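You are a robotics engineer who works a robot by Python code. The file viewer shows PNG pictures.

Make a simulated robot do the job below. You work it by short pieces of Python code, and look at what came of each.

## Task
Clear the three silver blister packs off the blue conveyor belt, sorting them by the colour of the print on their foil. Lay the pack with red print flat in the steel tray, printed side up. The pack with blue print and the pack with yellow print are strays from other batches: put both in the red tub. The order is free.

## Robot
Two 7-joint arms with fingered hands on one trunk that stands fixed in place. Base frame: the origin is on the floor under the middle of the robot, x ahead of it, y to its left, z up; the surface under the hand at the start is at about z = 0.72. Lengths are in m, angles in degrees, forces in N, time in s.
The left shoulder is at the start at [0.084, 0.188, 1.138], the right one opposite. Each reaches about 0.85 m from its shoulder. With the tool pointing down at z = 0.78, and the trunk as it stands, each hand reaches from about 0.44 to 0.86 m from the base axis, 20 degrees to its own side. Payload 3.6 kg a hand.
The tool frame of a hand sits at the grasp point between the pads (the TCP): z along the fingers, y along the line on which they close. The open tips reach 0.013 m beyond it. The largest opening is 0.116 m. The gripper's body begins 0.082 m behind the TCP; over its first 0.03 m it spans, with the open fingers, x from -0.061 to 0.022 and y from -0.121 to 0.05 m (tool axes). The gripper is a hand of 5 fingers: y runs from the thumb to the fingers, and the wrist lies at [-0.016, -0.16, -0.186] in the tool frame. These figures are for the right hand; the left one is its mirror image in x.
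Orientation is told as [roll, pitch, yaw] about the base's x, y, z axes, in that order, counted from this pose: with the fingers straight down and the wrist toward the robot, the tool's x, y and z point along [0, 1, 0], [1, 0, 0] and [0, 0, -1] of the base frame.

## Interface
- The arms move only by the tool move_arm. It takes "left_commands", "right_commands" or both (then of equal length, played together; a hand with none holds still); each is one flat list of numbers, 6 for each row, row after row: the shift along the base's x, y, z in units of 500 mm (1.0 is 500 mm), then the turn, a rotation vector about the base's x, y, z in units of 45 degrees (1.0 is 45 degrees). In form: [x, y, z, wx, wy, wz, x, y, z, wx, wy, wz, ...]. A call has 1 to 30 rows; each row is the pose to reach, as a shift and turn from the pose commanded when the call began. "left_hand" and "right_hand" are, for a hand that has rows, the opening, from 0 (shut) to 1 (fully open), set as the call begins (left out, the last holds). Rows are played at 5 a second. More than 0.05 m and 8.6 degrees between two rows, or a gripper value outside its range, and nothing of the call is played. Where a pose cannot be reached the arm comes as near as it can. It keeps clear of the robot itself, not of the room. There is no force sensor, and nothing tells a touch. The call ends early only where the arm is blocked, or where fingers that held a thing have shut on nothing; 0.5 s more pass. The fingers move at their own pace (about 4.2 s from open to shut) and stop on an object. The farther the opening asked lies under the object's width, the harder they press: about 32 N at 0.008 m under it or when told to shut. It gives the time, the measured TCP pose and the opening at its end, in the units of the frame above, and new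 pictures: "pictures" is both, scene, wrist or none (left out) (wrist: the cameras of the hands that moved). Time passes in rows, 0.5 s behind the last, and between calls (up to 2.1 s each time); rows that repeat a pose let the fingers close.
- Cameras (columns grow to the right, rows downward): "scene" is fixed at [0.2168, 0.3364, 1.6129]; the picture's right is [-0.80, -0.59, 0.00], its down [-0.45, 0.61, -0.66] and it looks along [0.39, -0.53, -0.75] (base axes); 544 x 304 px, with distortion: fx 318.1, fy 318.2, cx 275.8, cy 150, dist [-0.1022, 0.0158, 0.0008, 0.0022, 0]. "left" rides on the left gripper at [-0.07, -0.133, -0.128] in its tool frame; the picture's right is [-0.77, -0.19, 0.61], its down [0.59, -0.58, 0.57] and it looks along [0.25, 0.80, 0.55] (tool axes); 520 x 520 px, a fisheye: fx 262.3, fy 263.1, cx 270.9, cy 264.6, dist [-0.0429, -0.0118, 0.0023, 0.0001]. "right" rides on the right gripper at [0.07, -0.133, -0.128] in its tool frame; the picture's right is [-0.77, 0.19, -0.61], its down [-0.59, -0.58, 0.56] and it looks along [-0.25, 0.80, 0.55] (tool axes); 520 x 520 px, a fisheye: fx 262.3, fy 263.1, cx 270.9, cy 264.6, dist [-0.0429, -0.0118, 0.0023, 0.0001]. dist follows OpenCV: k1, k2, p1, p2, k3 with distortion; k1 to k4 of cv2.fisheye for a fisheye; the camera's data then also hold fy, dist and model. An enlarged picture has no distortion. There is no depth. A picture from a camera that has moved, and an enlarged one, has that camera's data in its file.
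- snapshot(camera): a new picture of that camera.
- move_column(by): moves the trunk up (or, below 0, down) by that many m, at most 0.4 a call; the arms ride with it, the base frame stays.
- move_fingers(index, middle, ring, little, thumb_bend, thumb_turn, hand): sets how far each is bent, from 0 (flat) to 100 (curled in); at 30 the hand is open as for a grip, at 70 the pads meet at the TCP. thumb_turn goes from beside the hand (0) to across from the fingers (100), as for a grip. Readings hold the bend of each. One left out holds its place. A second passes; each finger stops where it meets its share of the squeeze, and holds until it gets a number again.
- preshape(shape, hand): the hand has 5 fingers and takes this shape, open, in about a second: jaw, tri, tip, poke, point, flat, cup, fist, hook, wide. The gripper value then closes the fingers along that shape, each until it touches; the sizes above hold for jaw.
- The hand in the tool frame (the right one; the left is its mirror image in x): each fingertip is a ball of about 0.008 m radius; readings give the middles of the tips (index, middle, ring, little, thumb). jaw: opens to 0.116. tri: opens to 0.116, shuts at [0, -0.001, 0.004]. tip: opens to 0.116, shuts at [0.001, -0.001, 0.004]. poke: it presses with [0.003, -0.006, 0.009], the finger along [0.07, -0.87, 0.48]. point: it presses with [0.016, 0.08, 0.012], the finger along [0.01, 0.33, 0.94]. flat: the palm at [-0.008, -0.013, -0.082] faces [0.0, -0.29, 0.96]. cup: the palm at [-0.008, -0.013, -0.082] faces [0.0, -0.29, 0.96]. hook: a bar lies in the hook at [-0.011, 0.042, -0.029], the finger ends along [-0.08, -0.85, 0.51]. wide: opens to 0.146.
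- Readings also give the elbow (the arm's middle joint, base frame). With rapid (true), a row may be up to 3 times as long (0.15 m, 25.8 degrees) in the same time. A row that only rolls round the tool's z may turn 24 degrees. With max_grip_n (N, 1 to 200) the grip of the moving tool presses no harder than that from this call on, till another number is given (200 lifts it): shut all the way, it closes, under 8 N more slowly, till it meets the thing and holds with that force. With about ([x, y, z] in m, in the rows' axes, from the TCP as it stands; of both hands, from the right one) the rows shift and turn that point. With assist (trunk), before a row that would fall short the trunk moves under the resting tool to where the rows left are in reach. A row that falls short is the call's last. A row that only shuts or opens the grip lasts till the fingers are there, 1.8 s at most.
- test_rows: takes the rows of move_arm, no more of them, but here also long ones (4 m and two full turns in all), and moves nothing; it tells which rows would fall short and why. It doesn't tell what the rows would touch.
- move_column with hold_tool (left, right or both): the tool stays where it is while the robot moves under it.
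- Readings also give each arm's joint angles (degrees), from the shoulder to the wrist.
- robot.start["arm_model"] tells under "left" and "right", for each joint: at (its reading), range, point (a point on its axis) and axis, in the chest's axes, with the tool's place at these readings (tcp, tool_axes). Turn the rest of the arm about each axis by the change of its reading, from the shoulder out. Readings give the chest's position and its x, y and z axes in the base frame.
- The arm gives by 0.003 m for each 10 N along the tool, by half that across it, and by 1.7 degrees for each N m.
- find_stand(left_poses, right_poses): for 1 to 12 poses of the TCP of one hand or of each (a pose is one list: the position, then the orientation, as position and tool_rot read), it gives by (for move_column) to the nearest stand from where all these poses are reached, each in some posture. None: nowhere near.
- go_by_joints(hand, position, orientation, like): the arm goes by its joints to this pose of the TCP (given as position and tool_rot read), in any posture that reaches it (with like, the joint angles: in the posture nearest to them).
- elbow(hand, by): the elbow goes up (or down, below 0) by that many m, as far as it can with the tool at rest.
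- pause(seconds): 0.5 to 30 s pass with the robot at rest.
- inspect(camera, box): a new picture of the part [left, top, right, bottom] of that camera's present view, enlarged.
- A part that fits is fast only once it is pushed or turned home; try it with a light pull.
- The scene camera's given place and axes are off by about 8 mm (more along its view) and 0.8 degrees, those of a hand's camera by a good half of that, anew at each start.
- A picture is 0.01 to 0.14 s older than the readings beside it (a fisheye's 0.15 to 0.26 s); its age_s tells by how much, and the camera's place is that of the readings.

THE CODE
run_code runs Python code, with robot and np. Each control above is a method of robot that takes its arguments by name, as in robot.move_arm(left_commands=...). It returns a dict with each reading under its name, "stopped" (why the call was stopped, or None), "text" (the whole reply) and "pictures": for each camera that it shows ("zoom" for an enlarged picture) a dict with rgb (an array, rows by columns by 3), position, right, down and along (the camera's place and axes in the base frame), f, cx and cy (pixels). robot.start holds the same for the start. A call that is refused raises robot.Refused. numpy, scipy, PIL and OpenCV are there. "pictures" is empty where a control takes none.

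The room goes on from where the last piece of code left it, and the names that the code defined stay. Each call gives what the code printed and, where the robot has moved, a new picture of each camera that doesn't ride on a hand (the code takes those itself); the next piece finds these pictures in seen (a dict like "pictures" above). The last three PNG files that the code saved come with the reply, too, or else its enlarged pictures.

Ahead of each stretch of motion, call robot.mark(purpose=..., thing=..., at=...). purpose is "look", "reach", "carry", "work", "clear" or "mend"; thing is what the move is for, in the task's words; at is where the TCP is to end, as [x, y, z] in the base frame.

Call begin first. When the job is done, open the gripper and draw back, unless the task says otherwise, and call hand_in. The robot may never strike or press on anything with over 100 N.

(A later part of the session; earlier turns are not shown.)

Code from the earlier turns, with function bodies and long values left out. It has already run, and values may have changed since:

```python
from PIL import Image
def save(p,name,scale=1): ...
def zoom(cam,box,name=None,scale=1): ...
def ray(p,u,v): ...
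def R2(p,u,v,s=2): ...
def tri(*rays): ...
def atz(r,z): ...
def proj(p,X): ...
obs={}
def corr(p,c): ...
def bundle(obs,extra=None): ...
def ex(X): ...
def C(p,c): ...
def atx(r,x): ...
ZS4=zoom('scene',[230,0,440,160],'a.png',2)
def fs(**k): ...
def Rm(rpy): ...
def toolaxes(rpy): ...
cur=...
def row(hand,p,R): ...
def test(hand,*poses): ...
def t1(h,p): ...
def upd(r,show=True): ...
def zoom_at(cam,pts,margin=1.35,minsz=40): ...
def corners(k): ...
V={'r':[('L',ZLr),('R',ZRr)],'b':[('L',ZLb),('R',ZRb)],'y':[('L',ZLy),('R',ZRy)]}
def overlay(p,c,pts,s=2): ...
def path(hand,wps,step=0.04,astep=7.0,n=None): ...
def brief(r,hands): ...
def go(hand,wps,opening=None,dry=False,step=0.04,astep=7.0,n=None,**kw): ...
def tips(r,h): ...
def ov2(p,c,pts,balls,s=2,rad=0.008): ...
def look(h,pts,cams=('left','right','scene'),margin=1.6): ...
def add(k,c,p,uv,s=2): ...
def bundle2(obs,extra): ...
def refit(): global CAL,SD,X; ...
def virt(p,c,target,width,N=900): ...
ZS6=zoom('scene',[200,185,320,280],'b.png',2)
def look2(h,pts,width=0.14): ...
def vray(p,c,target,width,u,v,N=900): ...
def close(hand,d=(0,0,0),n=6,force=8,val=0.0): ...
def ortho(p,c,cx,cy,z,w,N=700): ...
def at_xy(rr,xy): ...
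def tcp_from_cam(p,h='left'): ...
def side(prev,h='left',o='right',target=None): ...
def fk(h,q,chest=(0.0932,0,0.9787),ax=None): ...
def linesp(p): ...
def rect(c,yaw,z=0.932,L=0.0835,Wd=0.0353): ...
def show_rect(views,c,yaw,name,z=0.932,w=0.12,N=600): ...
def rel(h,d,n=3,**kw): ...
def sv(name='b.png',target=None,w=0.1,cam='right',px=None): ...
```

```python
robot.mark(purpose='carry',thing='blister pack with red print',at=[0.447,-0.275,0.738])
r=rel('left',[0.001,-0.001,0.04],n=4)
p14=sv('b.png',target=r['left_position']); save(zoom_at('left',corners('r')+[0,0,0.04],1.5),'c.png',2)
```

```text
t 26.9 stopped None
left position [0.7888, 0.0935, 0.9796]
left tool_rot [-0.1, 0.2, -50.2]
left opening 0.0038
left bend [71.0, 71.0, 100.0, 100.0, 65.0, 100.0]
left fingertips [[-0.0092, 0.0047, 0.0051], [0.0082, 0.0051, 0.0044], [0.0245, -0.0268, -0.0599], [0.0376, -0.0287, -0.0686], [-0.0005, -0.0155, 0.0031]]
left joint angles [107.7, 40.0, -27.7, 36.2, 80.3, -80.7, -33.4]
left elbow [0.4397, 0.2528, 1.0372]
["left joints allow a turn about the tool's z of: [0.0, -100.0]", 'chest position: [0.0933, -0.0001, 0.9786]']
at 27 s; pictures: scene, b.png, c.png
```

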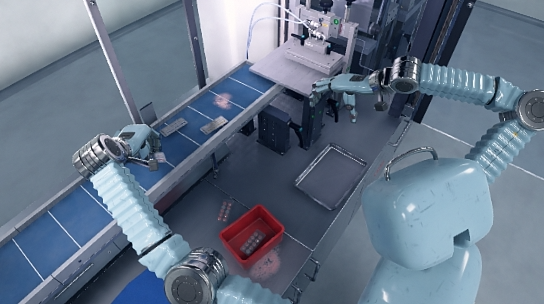

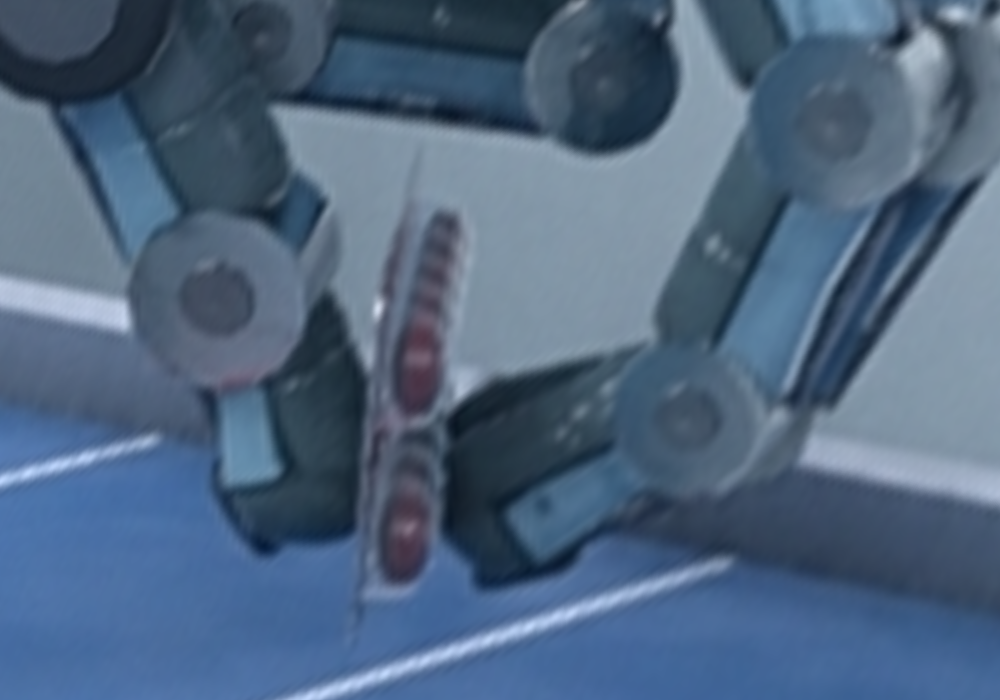

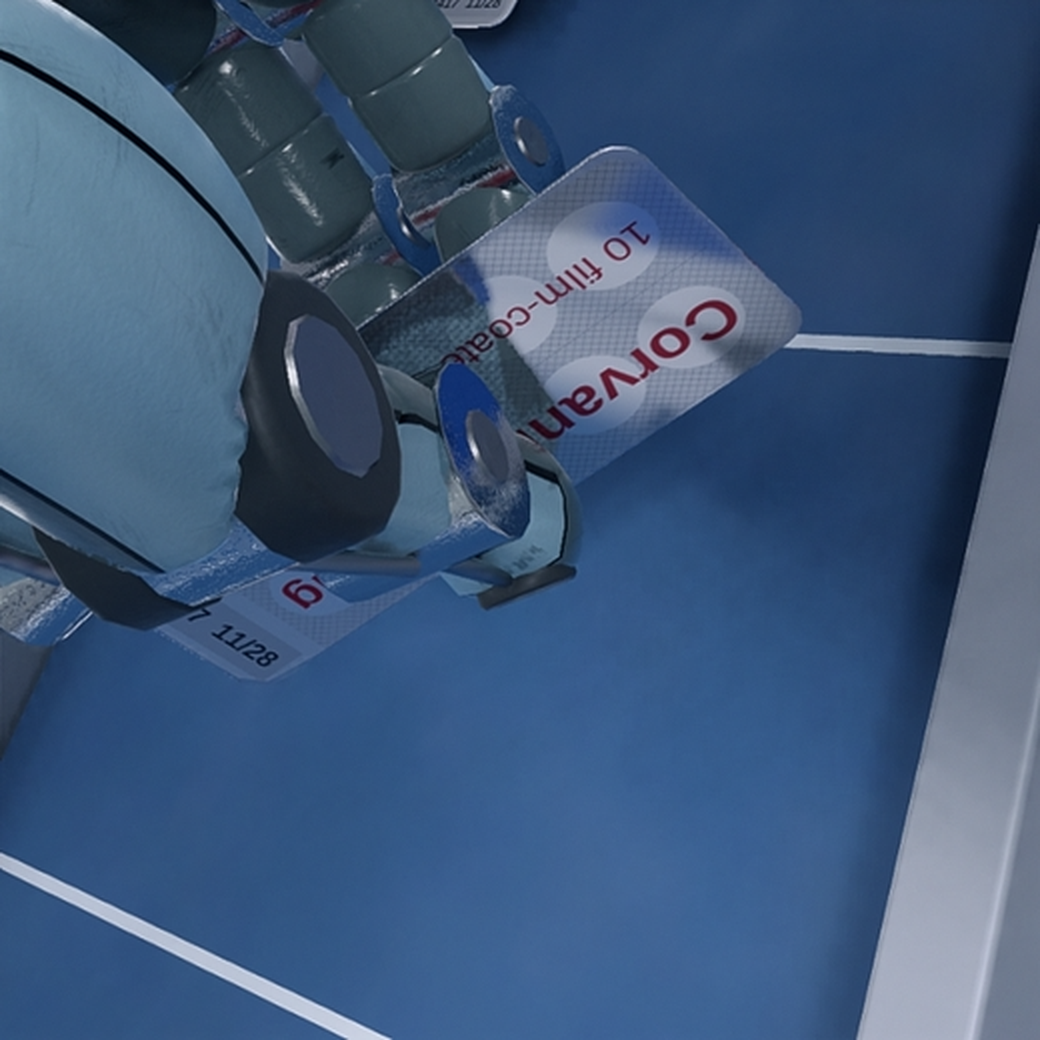

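```python
wp=[[0.67,0.045,0.985,0,2,-56],[0.53,-0.14,0.875,0,6,-68],[0.445,-0.28,0.765,0,8,-75]]
def ok(h,w,**k):
    rows,_=path(h,w,**k); t=robot.test_rows(**{h+'_commands':[float(x) for x in rows.ravel()]})['text']; print(len(rows),t); return 'every row' in t
if ok('left',wp+[[0.445,-0.28,0.733,0,8,-75]]):
    robot.mark(purpose='carry',thing='blister pack with red print',at=[0.445,-0.28,0.736])
    r=go('left',wp)
    PL=robot.snapshot(camera='left')['pictures']['left']; save(PL,'a.png',2)
    ZT_S=zoom('scene',[280,130,390,220],'b.png',2)
    PR=robot.snapshot(camera='right')['pictures']['right']; save(PR,'c.png',2)
```

```text
19 every row is in reach
left fingertips at the last pose, as now bent (base frame): [[0.438, -0.287, 0.728], [0.455, -0.282, 0.728], [0.465, -0.256, 0.797], [0.477, -0.253, 0.805], [0.442, -0.265, 0.733]]
t 30.9 stopped None
left position [0.4463, -0.2809, 0.7647]
left tool_rot [0.2, 7.9, -75.1]
left opening 0.0038
left bend [71.0, 71.0, 100.0, 100.0, 65.0, 100.0]
left fingertips [[-0.0092, 0.0047, 0.0051], [0.0082, 0.0051, 0.0044], [0.0245, -0.0268, -0.0599], [0.0376, -0.0287, -0.0686], [-0.0005, -0.0155, 0.0031]]
left joint angles [88.6, 10.4, -55.3, 96.9, 55.8, -73.2, 20.1]
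left elbow [0.4256, 0.1272, 0.8802]
["left joints allow a turn about the tool's z of: [60.0, -70.0]", 'chest position: [0.0932, -0.0002, 0.9788]']
at 31 s; pictures: scene, a.png, b.png, c.png
```

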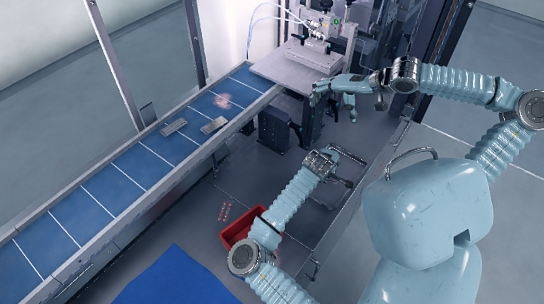

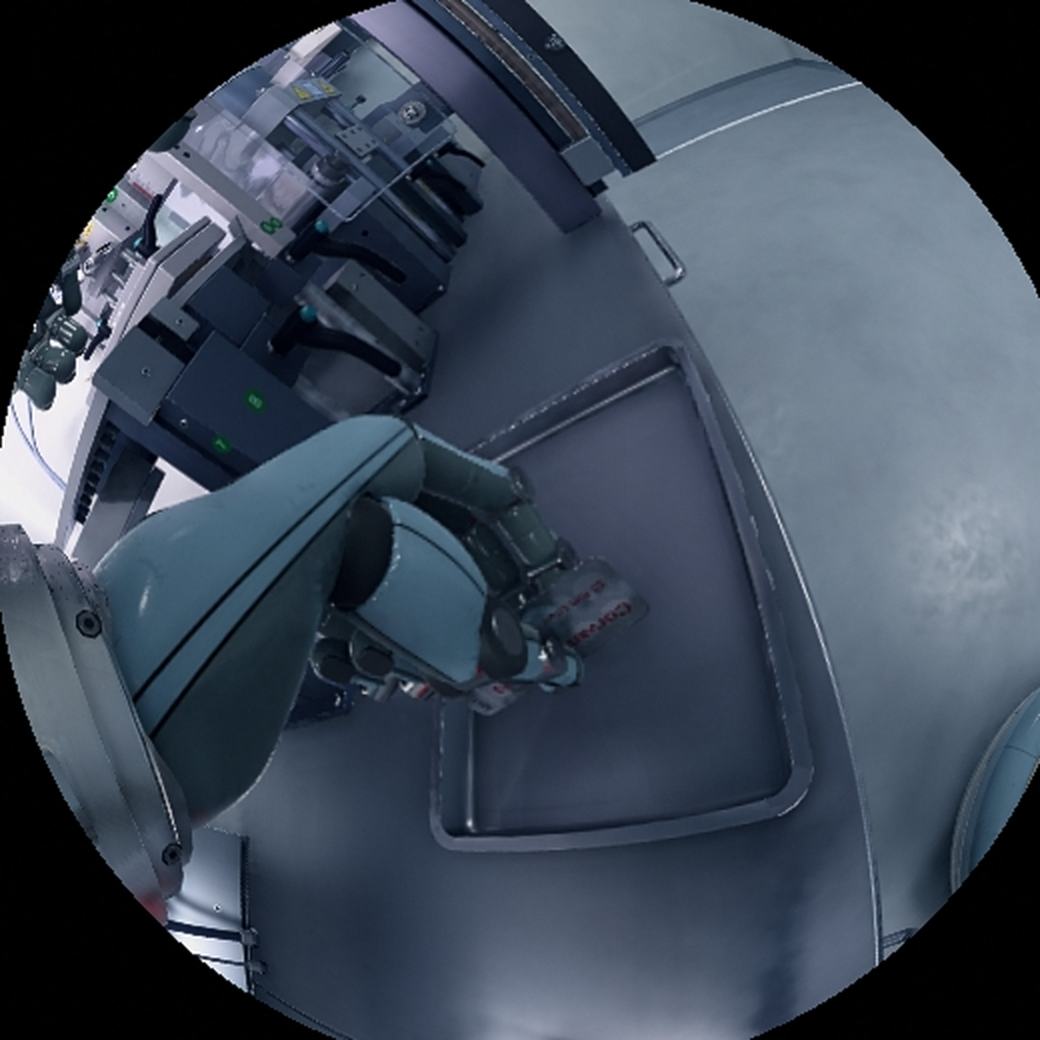

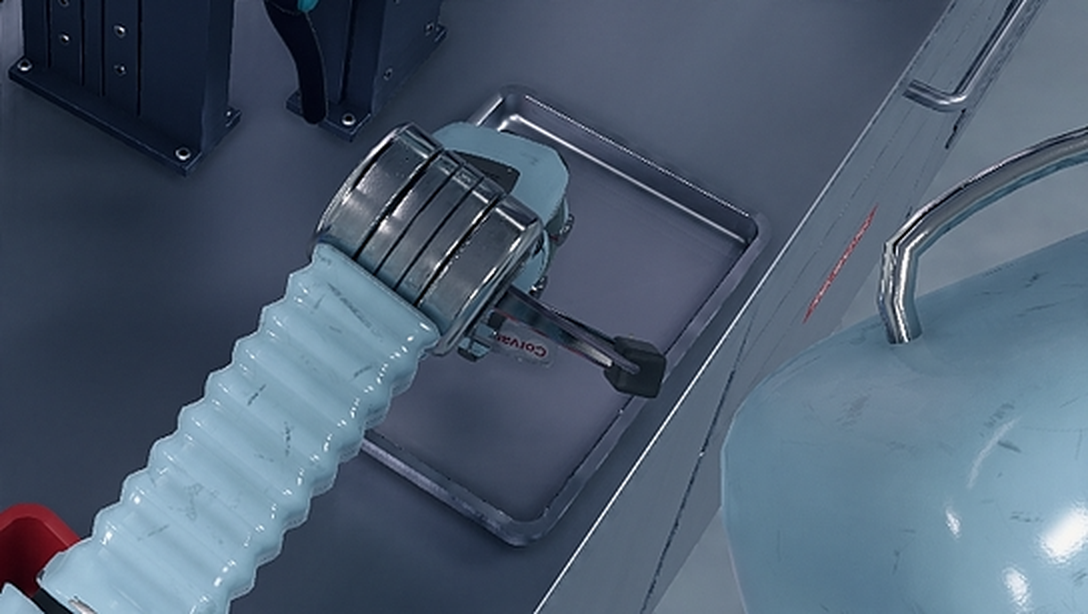

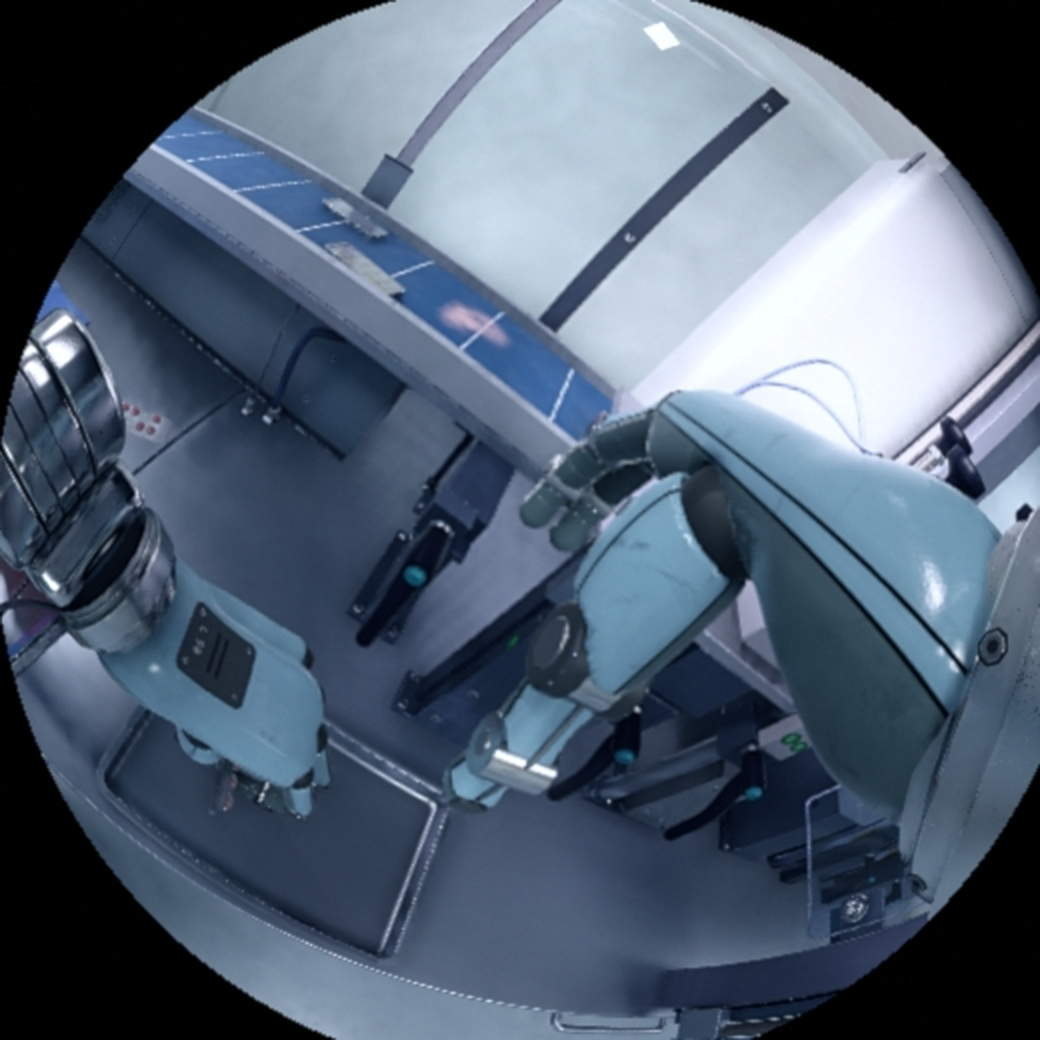

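```python
for k,uv in {'tray_farL':(437,857),'tray_nearL':(816,805),'tray_nearR':(676,328),'seam_edge':(879,936)}.items():
    print(k,tri(R2(C(PL,'L'),*uv),*[R2(C(p,c),*u) for c,p,u in obs[k]]))
for k,uv in {'tub_farR':(545,112),'tub_nearR':(711,279),'tub_nearL':(441,507),'tub_farL':(279,314)}.items():
    print(k,tri(R2(C(ZS6,'S'),*uv),*[R2(C(p,c),*u) for c,p,u in obs[k] if c!='S']),atz(R2(C(ZS6,'S'),*uv),0.787))
print('post',tri(R2(C(PL,'L'),566,234),R2(C(ZS4,'S'),731,443)))
save(zoom('left',[210,250,350,390]),'a.png',2)
```

```text
tray_farL (array([ 0.5311, -0.2011,  0.7376]), [np.float64(0.0029213563806374334), np.float64(0.0019516737399824756), np.float64(0.0029063475289520936)])
tray_nearL (array([ 0.3676, -0.1958,  0.7367]), [np.float64(0.0005994950259637342), np.float64(0.0017839083235112383), np.float64(0.0014158064201547787)])
tray_nearR (array([ 0.358, -0.436,  0.747]), [np.float64(0.0018434794205953238), np.float64(0.0026134207183765076), np.float64(0.0010920677215179562)])
seam_edge (array([ 0.3533, -0.0705,  0.6687]), [np.float64(0.05090114746306036), np.float64(0.005969717762859346), np.float64(0.03850968965722807), np.float64(0.013366102022432484)])
tub_farR (array([ 0.5534, -0.0542,  0.7856]), [np.float64(0.0008400819089359812), np.float64(0.0010545386875637315), np.float64(0.0003392262012776427)]) [ 0.5527 -0.0544  0.787 ]
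tub_nearR (array([ 0.4378, -0.0314,  0.7851]), [np.float64(0.0014554997088306423), np.float64(0.0004715717145815339), np.float64(0.0018840845983326584)]) [ 0.4388 -0.0304  0.787 ]
tub_nearL (array([0.4683, 0.12  , 0.7858]), [np.float64(0.001608549029916606), np.float64(0.0016085490299165733)]) [0.4694 0.1209 0.787 ]
tub_farL (array([0.5821, 0.0978, 0.7903]), [np.float64(0.0008967766736723792), np.float64(0.001043541705793985), np.float64(0.0005101969325574636)]) [0.5829 0.0976 0.787 ]
post (array([ 0.4112, -0.736 ,  0.7296]), [np.float64(0.0016426976772630601), np.float64(0.001642697677263078)])
at 31 s; pictures: a.png
```

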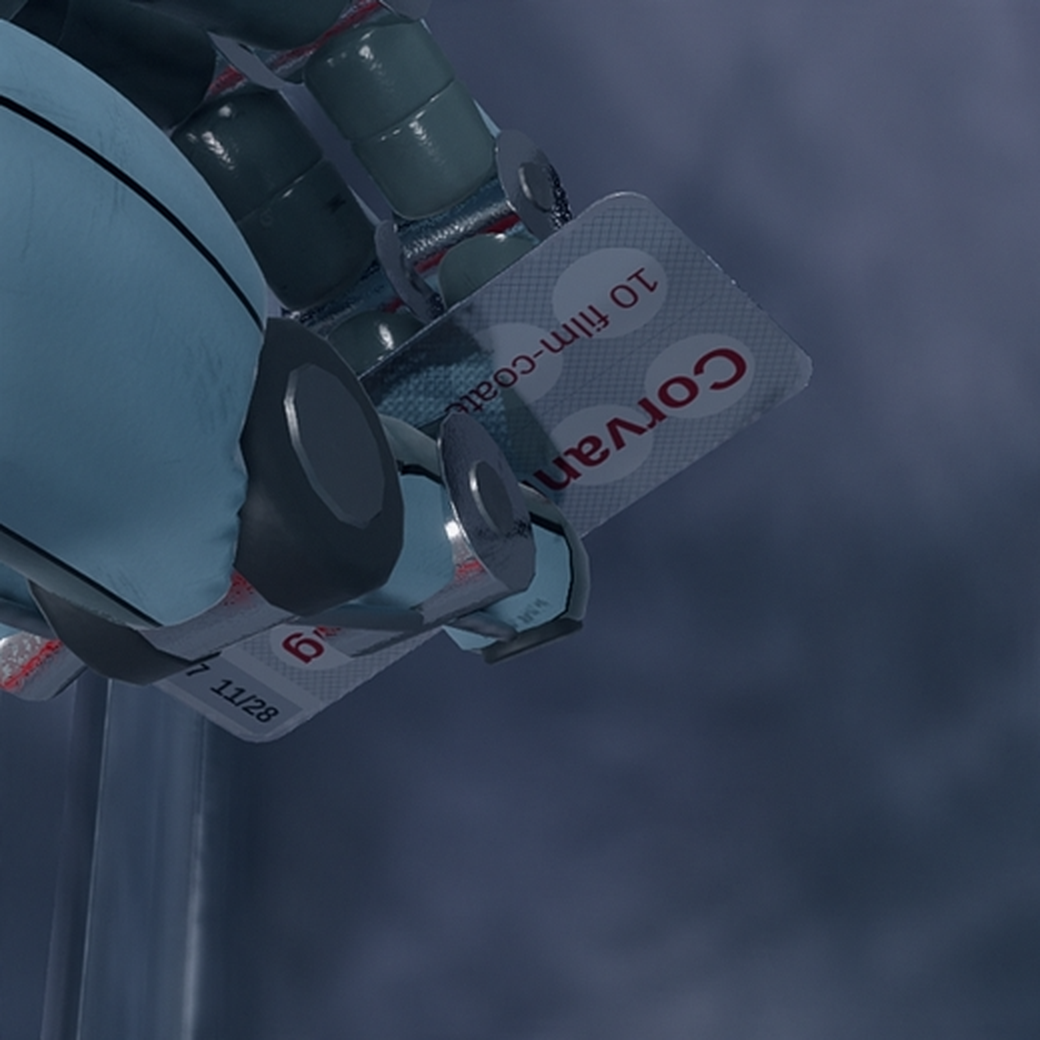

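```python
robot.mark(purpose='carry',thing='blister pack with red print',at=[0.445,-0.28,0.7365])
r=robot.elbow(hand='left',by=0.03); brief(r,['left'])
r=go('left',[[0.445,-0.28,0.7362,0,8,-75]],n=4)
save(zoom('left',[210,250,350,390]),'a.png',2)
c0=np.array([0.445,-0.28,0.735]);bx=np.array([c0+[a,b,0] for a in(-.05,.05) for b in (-.05,.05)])
save(zoom_at('scene',bx,1.2),'b.png',2)
sv('c.png',target=c0,w=0.14,px=36)
```

```text
t 31.6 stopped None
left position [0.4462, -0.2811, 0.7644]
left tool_rot [0.3, 7.8, -75.0]
left opening 0.0038
left bend [71.0, 71.0, 100.0, 100.0, 65.0, 100.0]
left fingertips [[-0.0092, 0.0047, 0.0051], [0.0082, 0.0051, 0.0044], [0.0245, -0.0259, -0.0601], [0.0376, -0.0287, -0.0686], [-0.0005, -0.0155, 0.0031]]
left joint angles [93.5, 13.7, -60.8, 97.2, 59.5, -67.6, 24.0]
left elbow [0.4367, 0.1339, 0.9063]
['chest position: [0.0933, -0.0003, 0.9787]']
t 32.9 stopped None
left position [0.4461, -0.2809, 0.7358]
left tool_rot [0.2, 7.8, -75.1]
left opening 0.0035
left bend [71.0, 71.0, 100.0, 100.0, 65.0, 100.0]
left fingertips [[-0.0094, 0.0041, 0.005], [0.0093, 0.0056, 0.0041], [0.0243, -0.0275, -0.0599], [0.0376, -0.0287, -0.0686], [-0.0005, -0.0155, 0.0031]]
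left joint angles [90.6, 13.3, -62.9, 96.5, 56.9, -65.4, 23.4]
left elbow [0.4336, 0.1363, 0.8896]
["left joints allow a turn about the tool's z of: [60.0, -70.0]", 'chest position: [0.0932, -0.0002, 0.9787]']
at 33 s; pictures: scene, a.png, b.png, c.png
```

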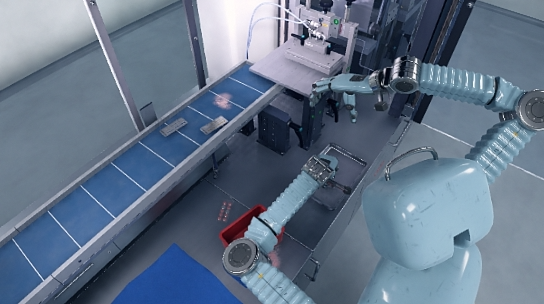

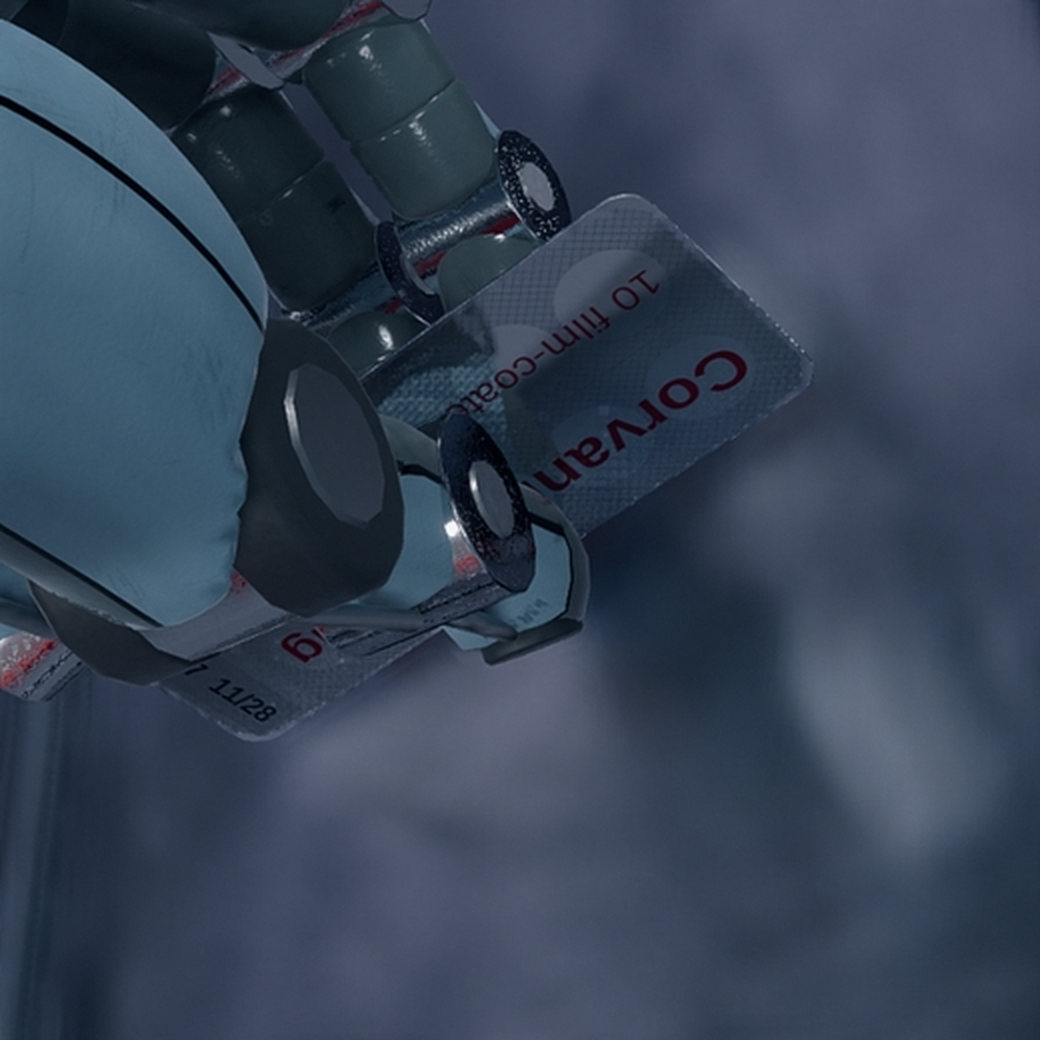

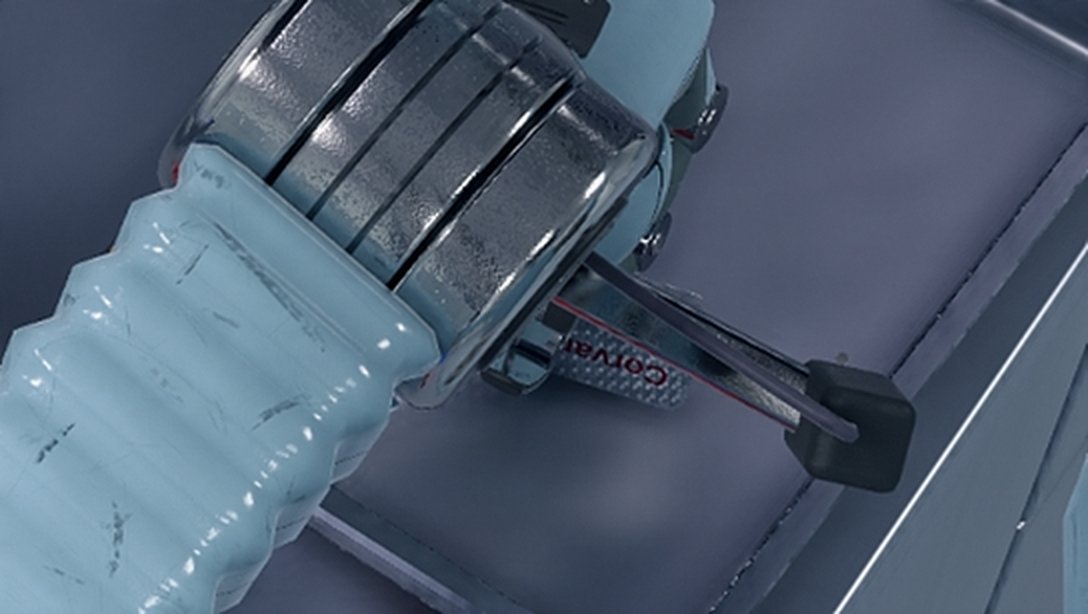

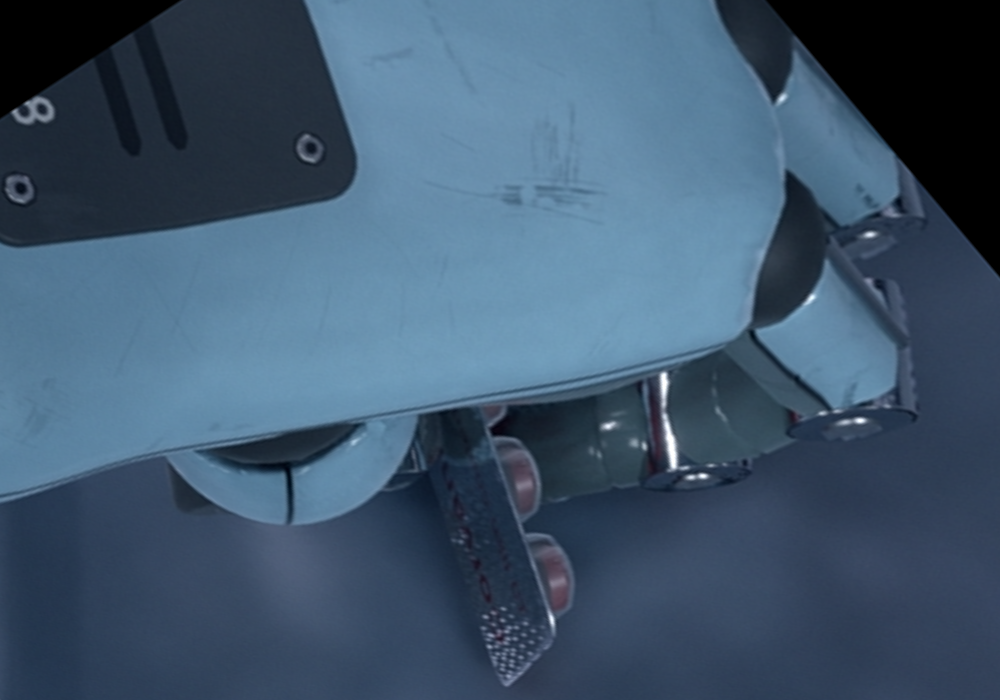

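```python
robot.mark(purpose='clear',thing='blister pack with red print',at=[0.4465,-0.286,0.7365])
r=go('left',[[0.4465,-0.286,0.7365,0,0,-75]],opening=0.6,n=10)
save(zoom('left',[210,250,350,390]),'a.png',2)
save(zoom_at('scene',bx,1.2),'b.png',2)
sv('c.png',target=c0,w=0.14,px=36)
```

```text
t 35.4 stopped None
left position [0.4476, -0.2856, 0.7381]
left tool_rot [0.1, -0.1, -75.0]
left opening 0.0703
left bend [47.0, 47.0, 95.0, 96.0, 45.0, 100.0]
left fingertips [[-0.0092, 0.0412, 0.0051], [0.0105, 0.0413, 0.0049], [0.0248, -0.0276, -0.0505], [0.0363, -0.0288, -0.0603], [0.0004, -0.0436, 0.0043]]
left joint angles [85.5, 15.5, -62.5, 101.0, 50.1, -59.0, 24.5]
left elbow [0.4248, 0.1559, 0.8657]
["left joints allow a turn about the tool's z of: [60.0, -70.0]", 'chest position: [0.0931, -0.0002, 0.9787]']
at 35 s; pictures: scene, a.png, b.png, c.png
```

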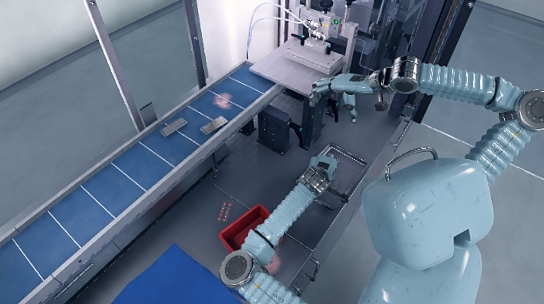

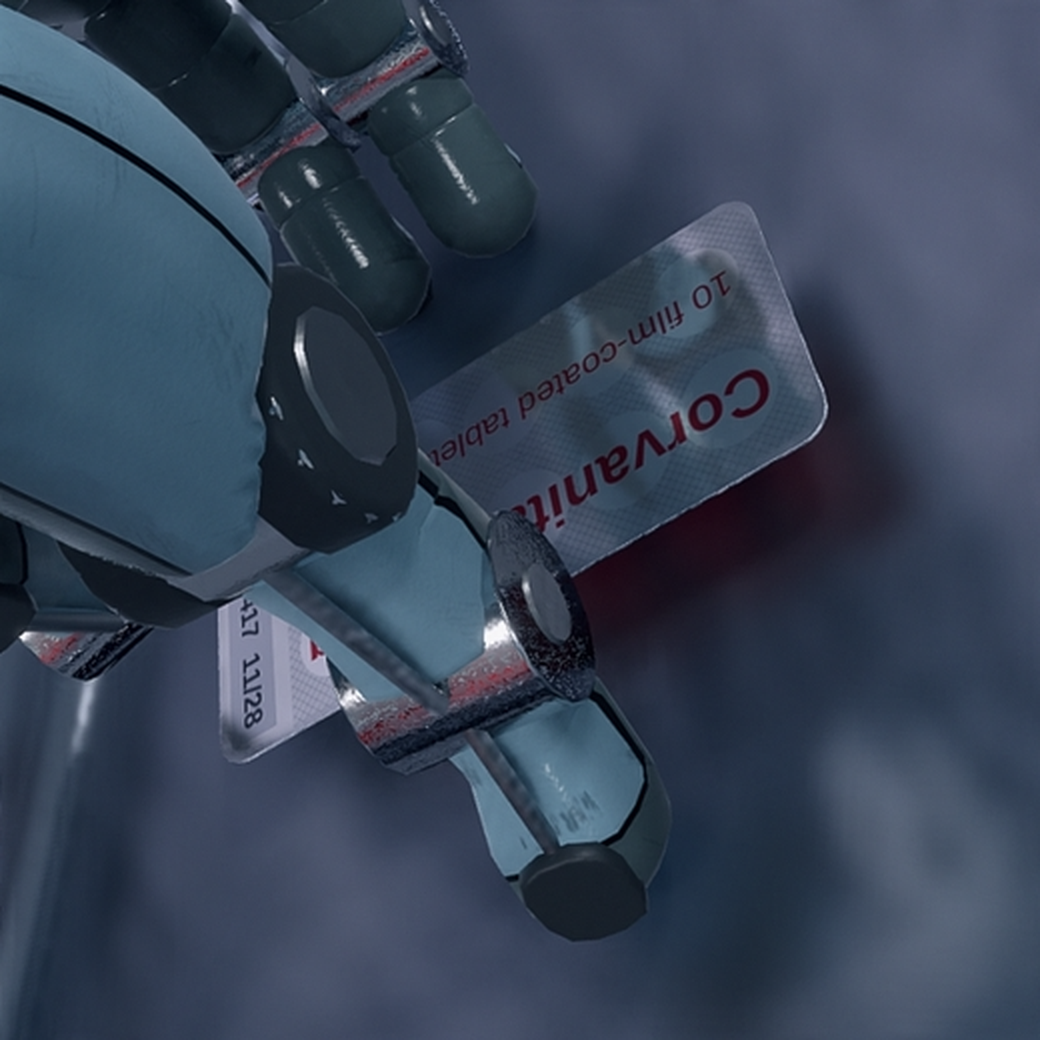

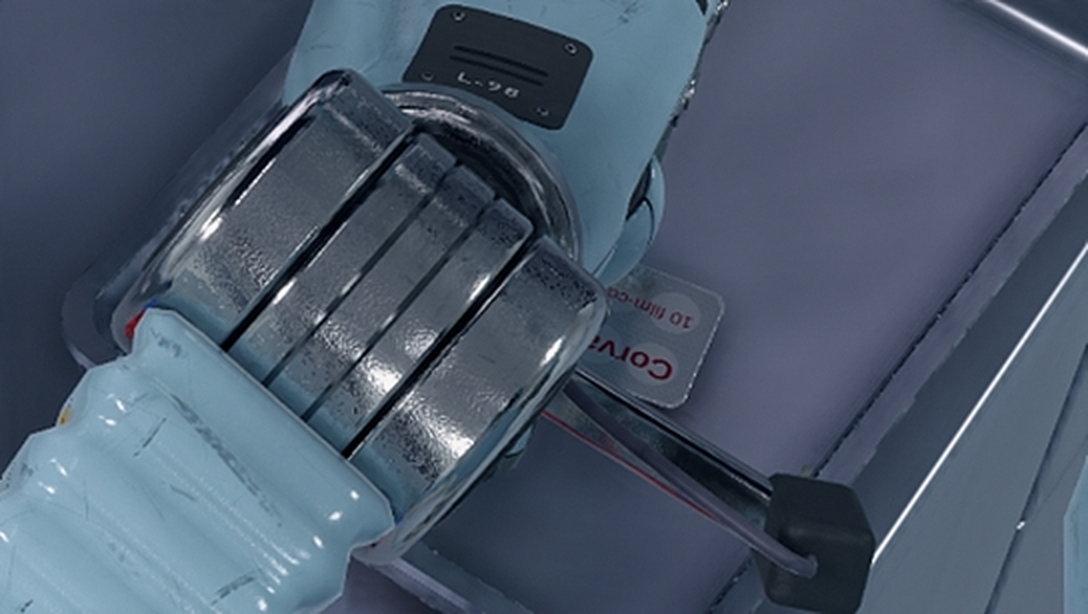

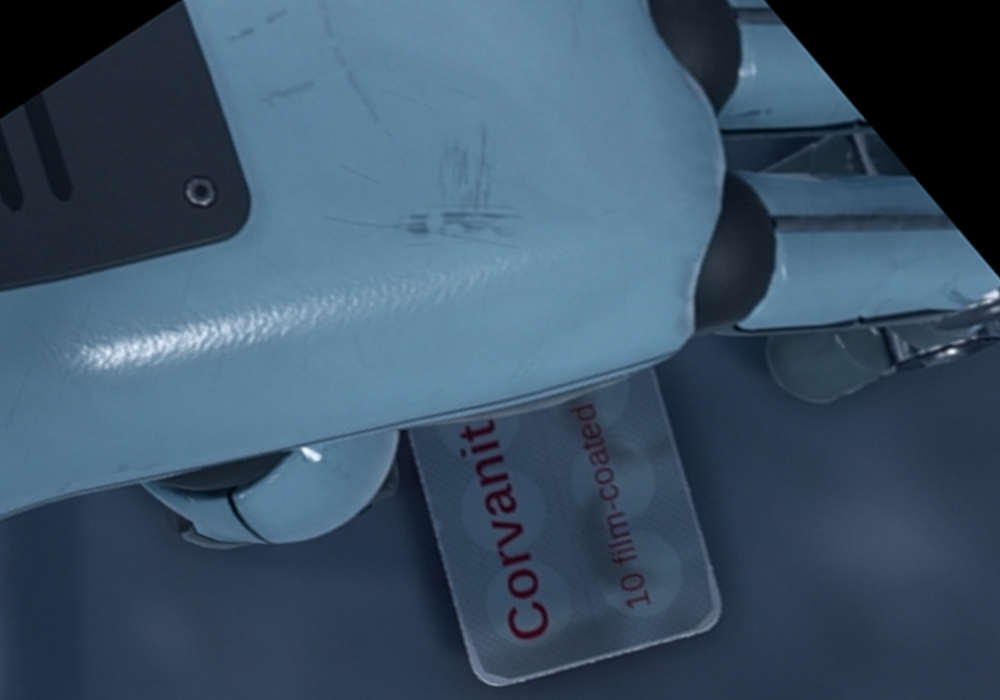

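```python
for p,uv in [(V['y'][2][1],(352,612)),(V['y'][2][1],(1087,4))]: print('near inner S',atz(R2(C(p,'S'),*uv),0.939))
for p,uv in [(V['b'][2][1],(30,523)),(V['b'][2][1],(760,11))]: print('far foot S',atz(R2(C(p,'S'),*uv),0.925))
cy_=corners('y').mean(0); A=toolaxes([0,0,-8.5]); txy,tyy=A[:,0],A[:,1]
GY=cy_+0.0034*tyy-0.0053*txy; print(GY)
def both(wl,wr,delay=0,dry=False,**kw):
    rl,el=path('left',wl); rr,er=path('right',wr)
    N=max(len(rl),len(rr)+delay)
    rl=np.vstack([rl]+[rl[-1:]]*(N-len(rl))); rr=np.vstack([np.zeros((delay,6)),rr]+[rr[-1:]]*(N-len(rr)-delay))
    a=dict(left_commands=[float(x) for x in rl.ravel()],right_commands=[float(x) for x in rr.ravel()])
    t=robot.test_rows(**a)['text']; print(N,t)
    if dry or 'every row' not in t: return None
    r=robot.move_arm(**a,**kw); cur['left']=el;cur['right']=er; brief(r,['left','right']); return r
wl=[[0.45,-0.275,0.79,0,0,-75],[0.54,-0.02,0.92,0,0,-75],[0.63,0.26,0.99,0,0,-75]]
wr=[[0.70,-0.165,0.995,0,1,-6],[GY[0],GY[1],0.953,0,2.5,-8.5]]
both(wl,wr,delay=11,dry=True)
for x in (0.833,0.845,0.855,0.865): t1('right',[x,-0.04,0.94,0,2.5,-7])
```

```text
near inner S [ 0.7407 -0.0303  0.939 ]
near inner S [ 0.7407 -0.2515  0.939 ]
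far foot S [0.916  0.0614 0.925 ]
far foot S [ 0.9147 -0.138   0.925 ]
[ 0.778  -0.1253  0.9322]
23 every row is in reach
left fingertips at the last pose, as now bent (base frame): [[0.632, 0.218, 0.986], [0.651, 0.223, 0.986], [0.648, 0.293, 1.042], [0.659, 0.298, 1.051], [0.619, 0.302, 0.985]]
right fingertips at the last pose, as now bent (base frame): [[0.845, -0.127, 0.946], [0.842, -0.145, 0.946], [0.84, -0.163, 0.951], [0.838, -0.179, 0.971], [0.712, -0.116, 0.953]]
right [0.833, -0.04, 0.94, 0, 2.5, -7] every row is in reach
right [0.845, -0.04, 0.94, 0, 2.5, -7] every row is in reach
right [0.855, -0.04, 0.94, 0, 2.5, -7] every row is in reach
right [0.865, -0.04, 0.94, 0, 2.5, -7] right the arm is stretched; short by 0.007 m and 0.0 degrees; the last pose is in reach with the trunk moved by -0.05 m)
at 35 s; pictures: scene
```

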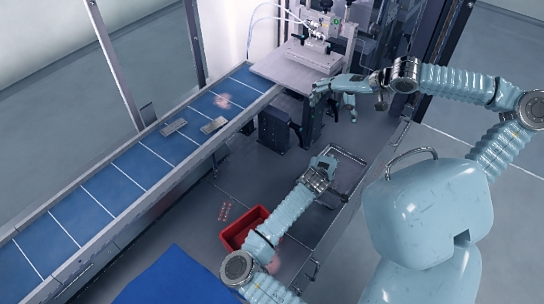

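```python
robot.mark(purpose='reach',thing='blister pack with yellow print',at=[float(GY[0]),float(GY[1]),0.953])
r=robot.preshape(shape='tri',hand='right')
r=both(wl,wr,delay=11,right_hand=0.245)
tgy=[GY[0],GY[1],0.94]
Y1=dict(L=sv('b.png',target=tgy,w=0.11,cam='left'))
T=tips(r,'right')[[0,1,4]];print(T)
Y1['R']=zoom_at('right',np.vstack([corners('y'),T]),1.4);Image.fromarray(ov2(Y1['R'],'R',corners('y'),T)).save('a.png')
Y1['S']=zoom_at('scene',np.vstack([corners('y'),T]),1.5,30);Image.fromarray(ov2(Y1['S'],'S',corners('y'),T)).save('c.png')
```

```text
23 every row is in reach
left fingertips at the last pose, as now bent (base frame): [[0.633, 0.216, 0.986], [0.65, 0.221, 0.987], [0.648, 0.293, 1.042], [0.659, 0.298, 1.051], [0.619, 0.302, 0.985]]
right fingertips at the last pose, as now bent (base frame): [[0.845, -0.126, 0.946], [0.842, -0.145, 0.946], [0.751, -0.148, 1.005], [0.747, -0.158, 1.012], [0.712, -0.116, 0.953]]
t 41.8 stopped None
left position [0.6308, 0.2609, 0.991]
left tool_rot [0.1, 0.0, -75.0]
left opening 0.0696
left bend [46.0, 46.0, 95.0, 96.0, 46.0, 100.0]
left fingertips [[-0.0092, 0.0416, 0.0048], [0.009, 0.0418, 0.0042], [0.0248, -0.0276, -0.0505], [0.0363, -0.0288, -0.0603], [-0.0001, -0.0436, 0.0046]]
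left joint angles [91.7, 67.5, -22.3, 56.4, 110.7, -103.5, -52.2]
left elbow [0.3642, 0.4001, 1.0166]
right position [0.7778, -0.1244, 0.9534]
right tool_rot [-0.1, 2.8, -8.6]
right opening 0.0281
right bend [60.0, 61.0, 95.0, 96.0, 60.0, 100.0]
right fingertips [[0.0088, 0.0216, 0.005], [-0.0099, 0.0221, 0.0037], [-0.0262, -0.0268, -0.0507], [-0.0373, -0.0294, -0.0602], [0.0007, -0.0233, 0.0032]]
right joint angles [102.7, 46.0, -43.9, 72.6, 46.9, -89.3, 47.0]
right elbow [0.4334, -0.286, 1.0162]
["left joints allow a turn about the tool's z of: [10.0, -180.0]", "right joints allow a turn about the tool's z of: [40.0, -60.0]", 'chest position: [0.0934, 0.0001, 0.9786]']
[[ 0.8002 -0.1189  0.9473]
 [ 0.798  -0.1375  0.9486]
 [ 0.7547 -0.1202  0.9513]]
at 42 s; pictures: scene, b.png, a.png, c.png
```

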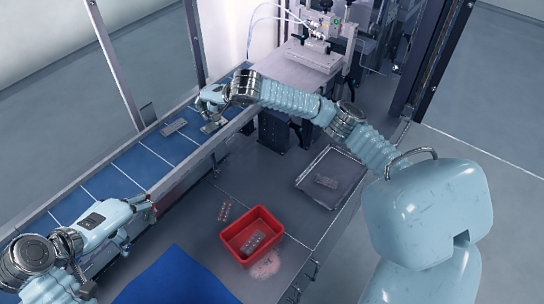

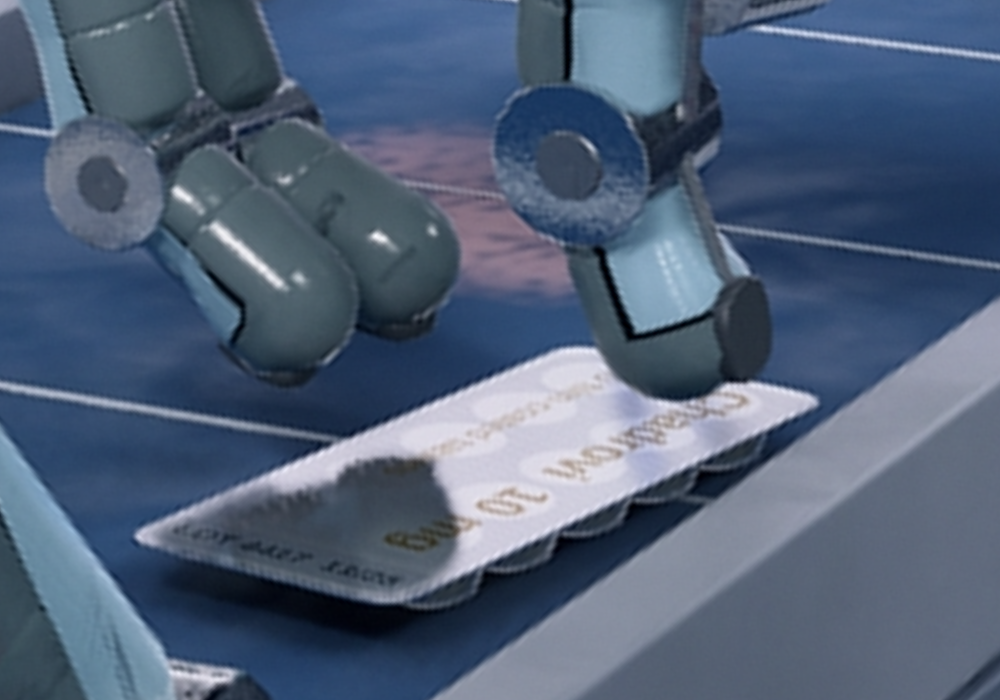

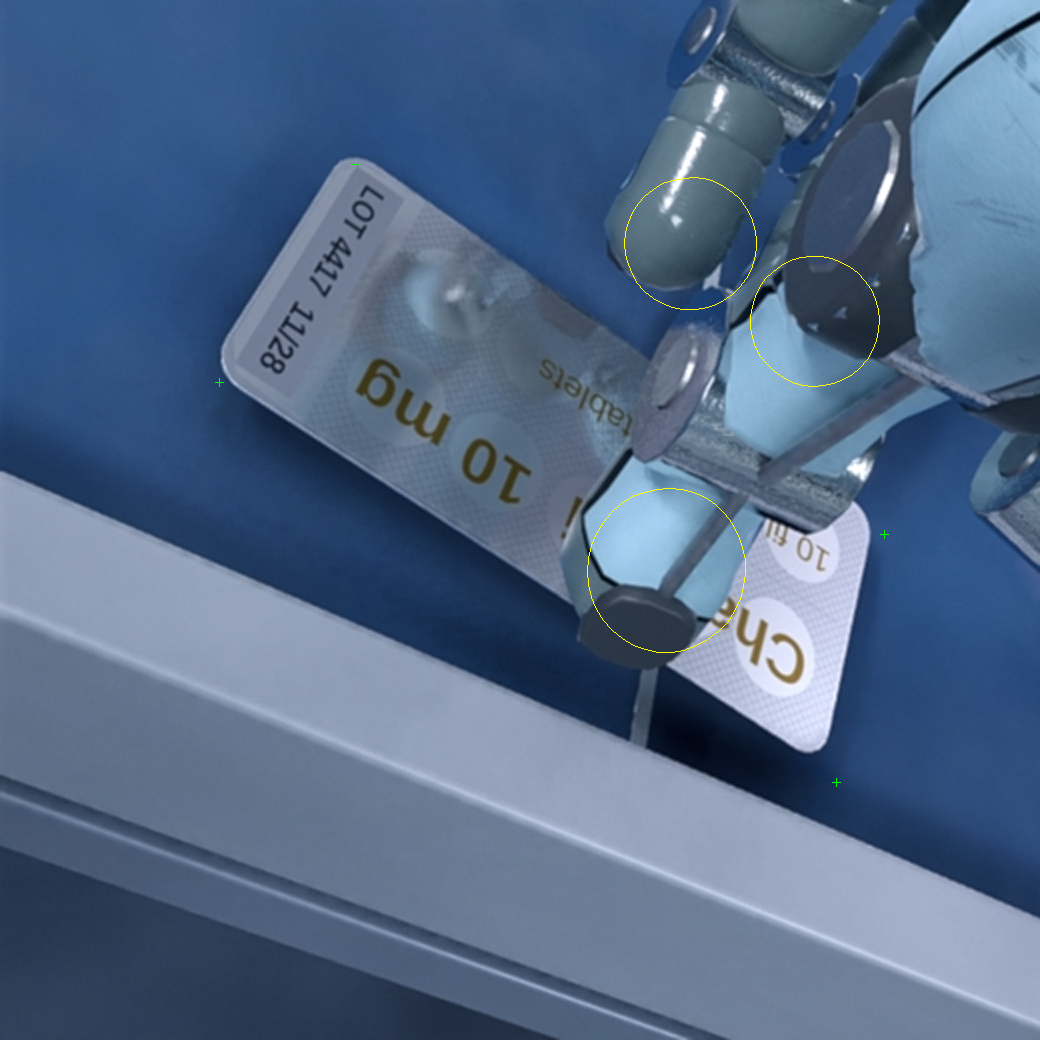

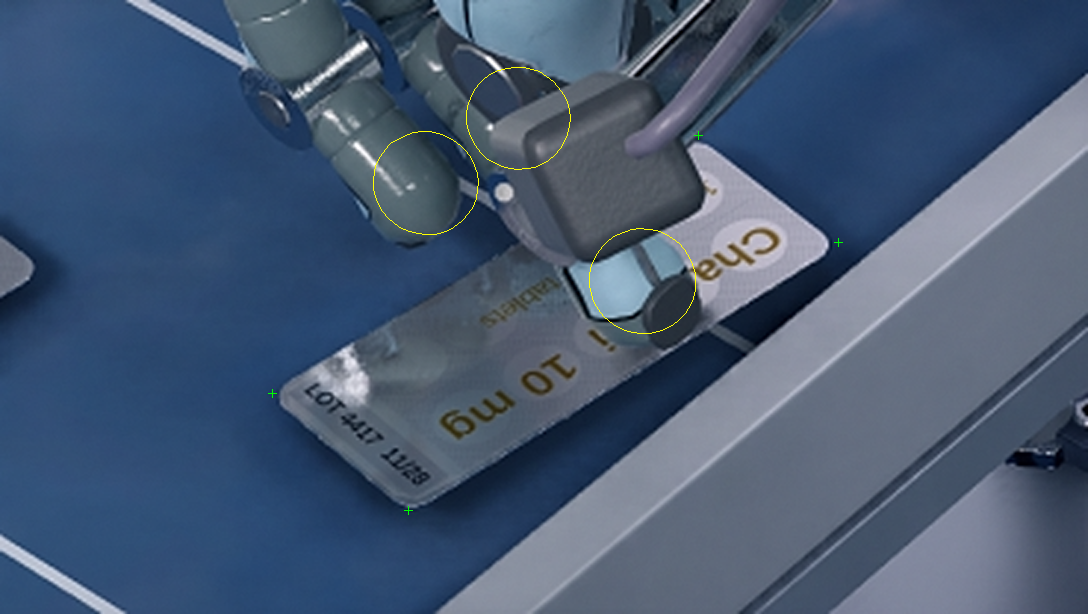

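```python
def vr(u,v): return vray(Y1['L'],'L',tgy,0.11,u,v+100,1000)
def shift_for(rays,pts):
    A=np.zeros((3,3));b=np.zeros(3)
    for (o,d),P_ in zip(rays,pts):
        M=np.eye(3)-np.outer(d,d);A+=M;b+=M@(P_-o)
    return np.linalg.solve(A+0.02*np.eye(3),b)
cy4=corners('y').copy();cy4[:,2]=0.932
sL=shift_for([vr(*u) for u in [(128,540),(388,608),(826,400),(562,345)]],cy4)
sS=shift_for([R2(C(Y1['S'],'S'),*u) for u in [(273,396),(409,512),(836,244),(698,137)]],cy4)
sR=shift_for([R2(C(Y1['R'],'R'),*u) for u in [(349,147),(210,371),(820,762),(876,512)]],cy4)
print(sL,sS,sR)
sh=lambda rr,s:(rr[0]+s,rr[1])
for n,l,s_,q in (('index',(290,308),(413,193),(664,232)),('thumb',(680,320),(636,292),(650,555))):
    Pq,e=tri(sh(vr(*l),sL),sh(R2(C(Y1['S'],'S'),*s_),sS),sh(R2(C(Y1['R'],'R'),*q),sR)); d=Pq-cy4.mean(0)
    print(n,Pq,np.round(e,4),'along',d@txy,'across',d@tyy,'up',d[2])
print([(c-cy4.mean(0))@tyy for c in cy4])
```

```text
[-0.0022  0.0015 -0.0015] [-0.0002 -0.      0.0004] [-0.0021 -0.0014  0.0005]
index [ 0.7982 -0.1161  0.9482] [0.0004 0.0012 0.0009] along 0.006870275646487787 across 0.022010113026994002 up 0.016166007866871168
thumb [ 0.7522 -0.1179  0.9529] [0.0008 0.001  0.0008] along -0.0017989776829053913 across -0.023208902017713657 up 0.02090763869804113
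[np.float64(0.01721802120277458), np.float64(-0.017134285491882367), np.float64(-0.01745249560336897), np.float64(0.017368759892476975)]
at 42 s; pictures: none, as the robot has not moved
```

```python
GY2=GY+0.0038*tyy-0.003*txy
robot.mark(purpose='work',thing='blister pack with yellow print',at=[float(GY2[0]),float(GY2[1]),0.9375])
r=go('right',[[GY2[0],GY2[1],0.948,0,0.8,-8.5],[GY2[0],GY2[1],0.9375,0,0.8,-8.5]],n=6)
sv('b.png',target=tgy,w=0.11,cam='left')
save(zoom_at('right',corners('y'),1.4),'a.png',2)
```

```text
t 43.3 stopped None
right position [0.7822, -0.129, 0.943]
right tool_rot [0.0, 1.0, -8.6]
right opening 0.0281
right bend [60.0, 61.0, 95.0, 96.0, 60.0, 100.0]
right fingertips [[0.0088, 0.0216, 0.005], [-0.0099, 0.0221, 0.0037], [-0.0262, -0.0268, -0.0507], [-0.0373, -0.0294, -0.0602], [-0.0001, -0.0216, 0.0033]]
right joint angles [100.2, 46.9, -43.9, 75.1, 45.3, -87.3, 48.4]
right elbow [0.4292, -0.2949, 1.0041]
["right joints allow a turn about the tool's z of: [50.0, -60.0]", 'chest position: [0.0936, -0.0004, 0.9768]']
at 43 s; pictures: scene, b.png, a.png
```

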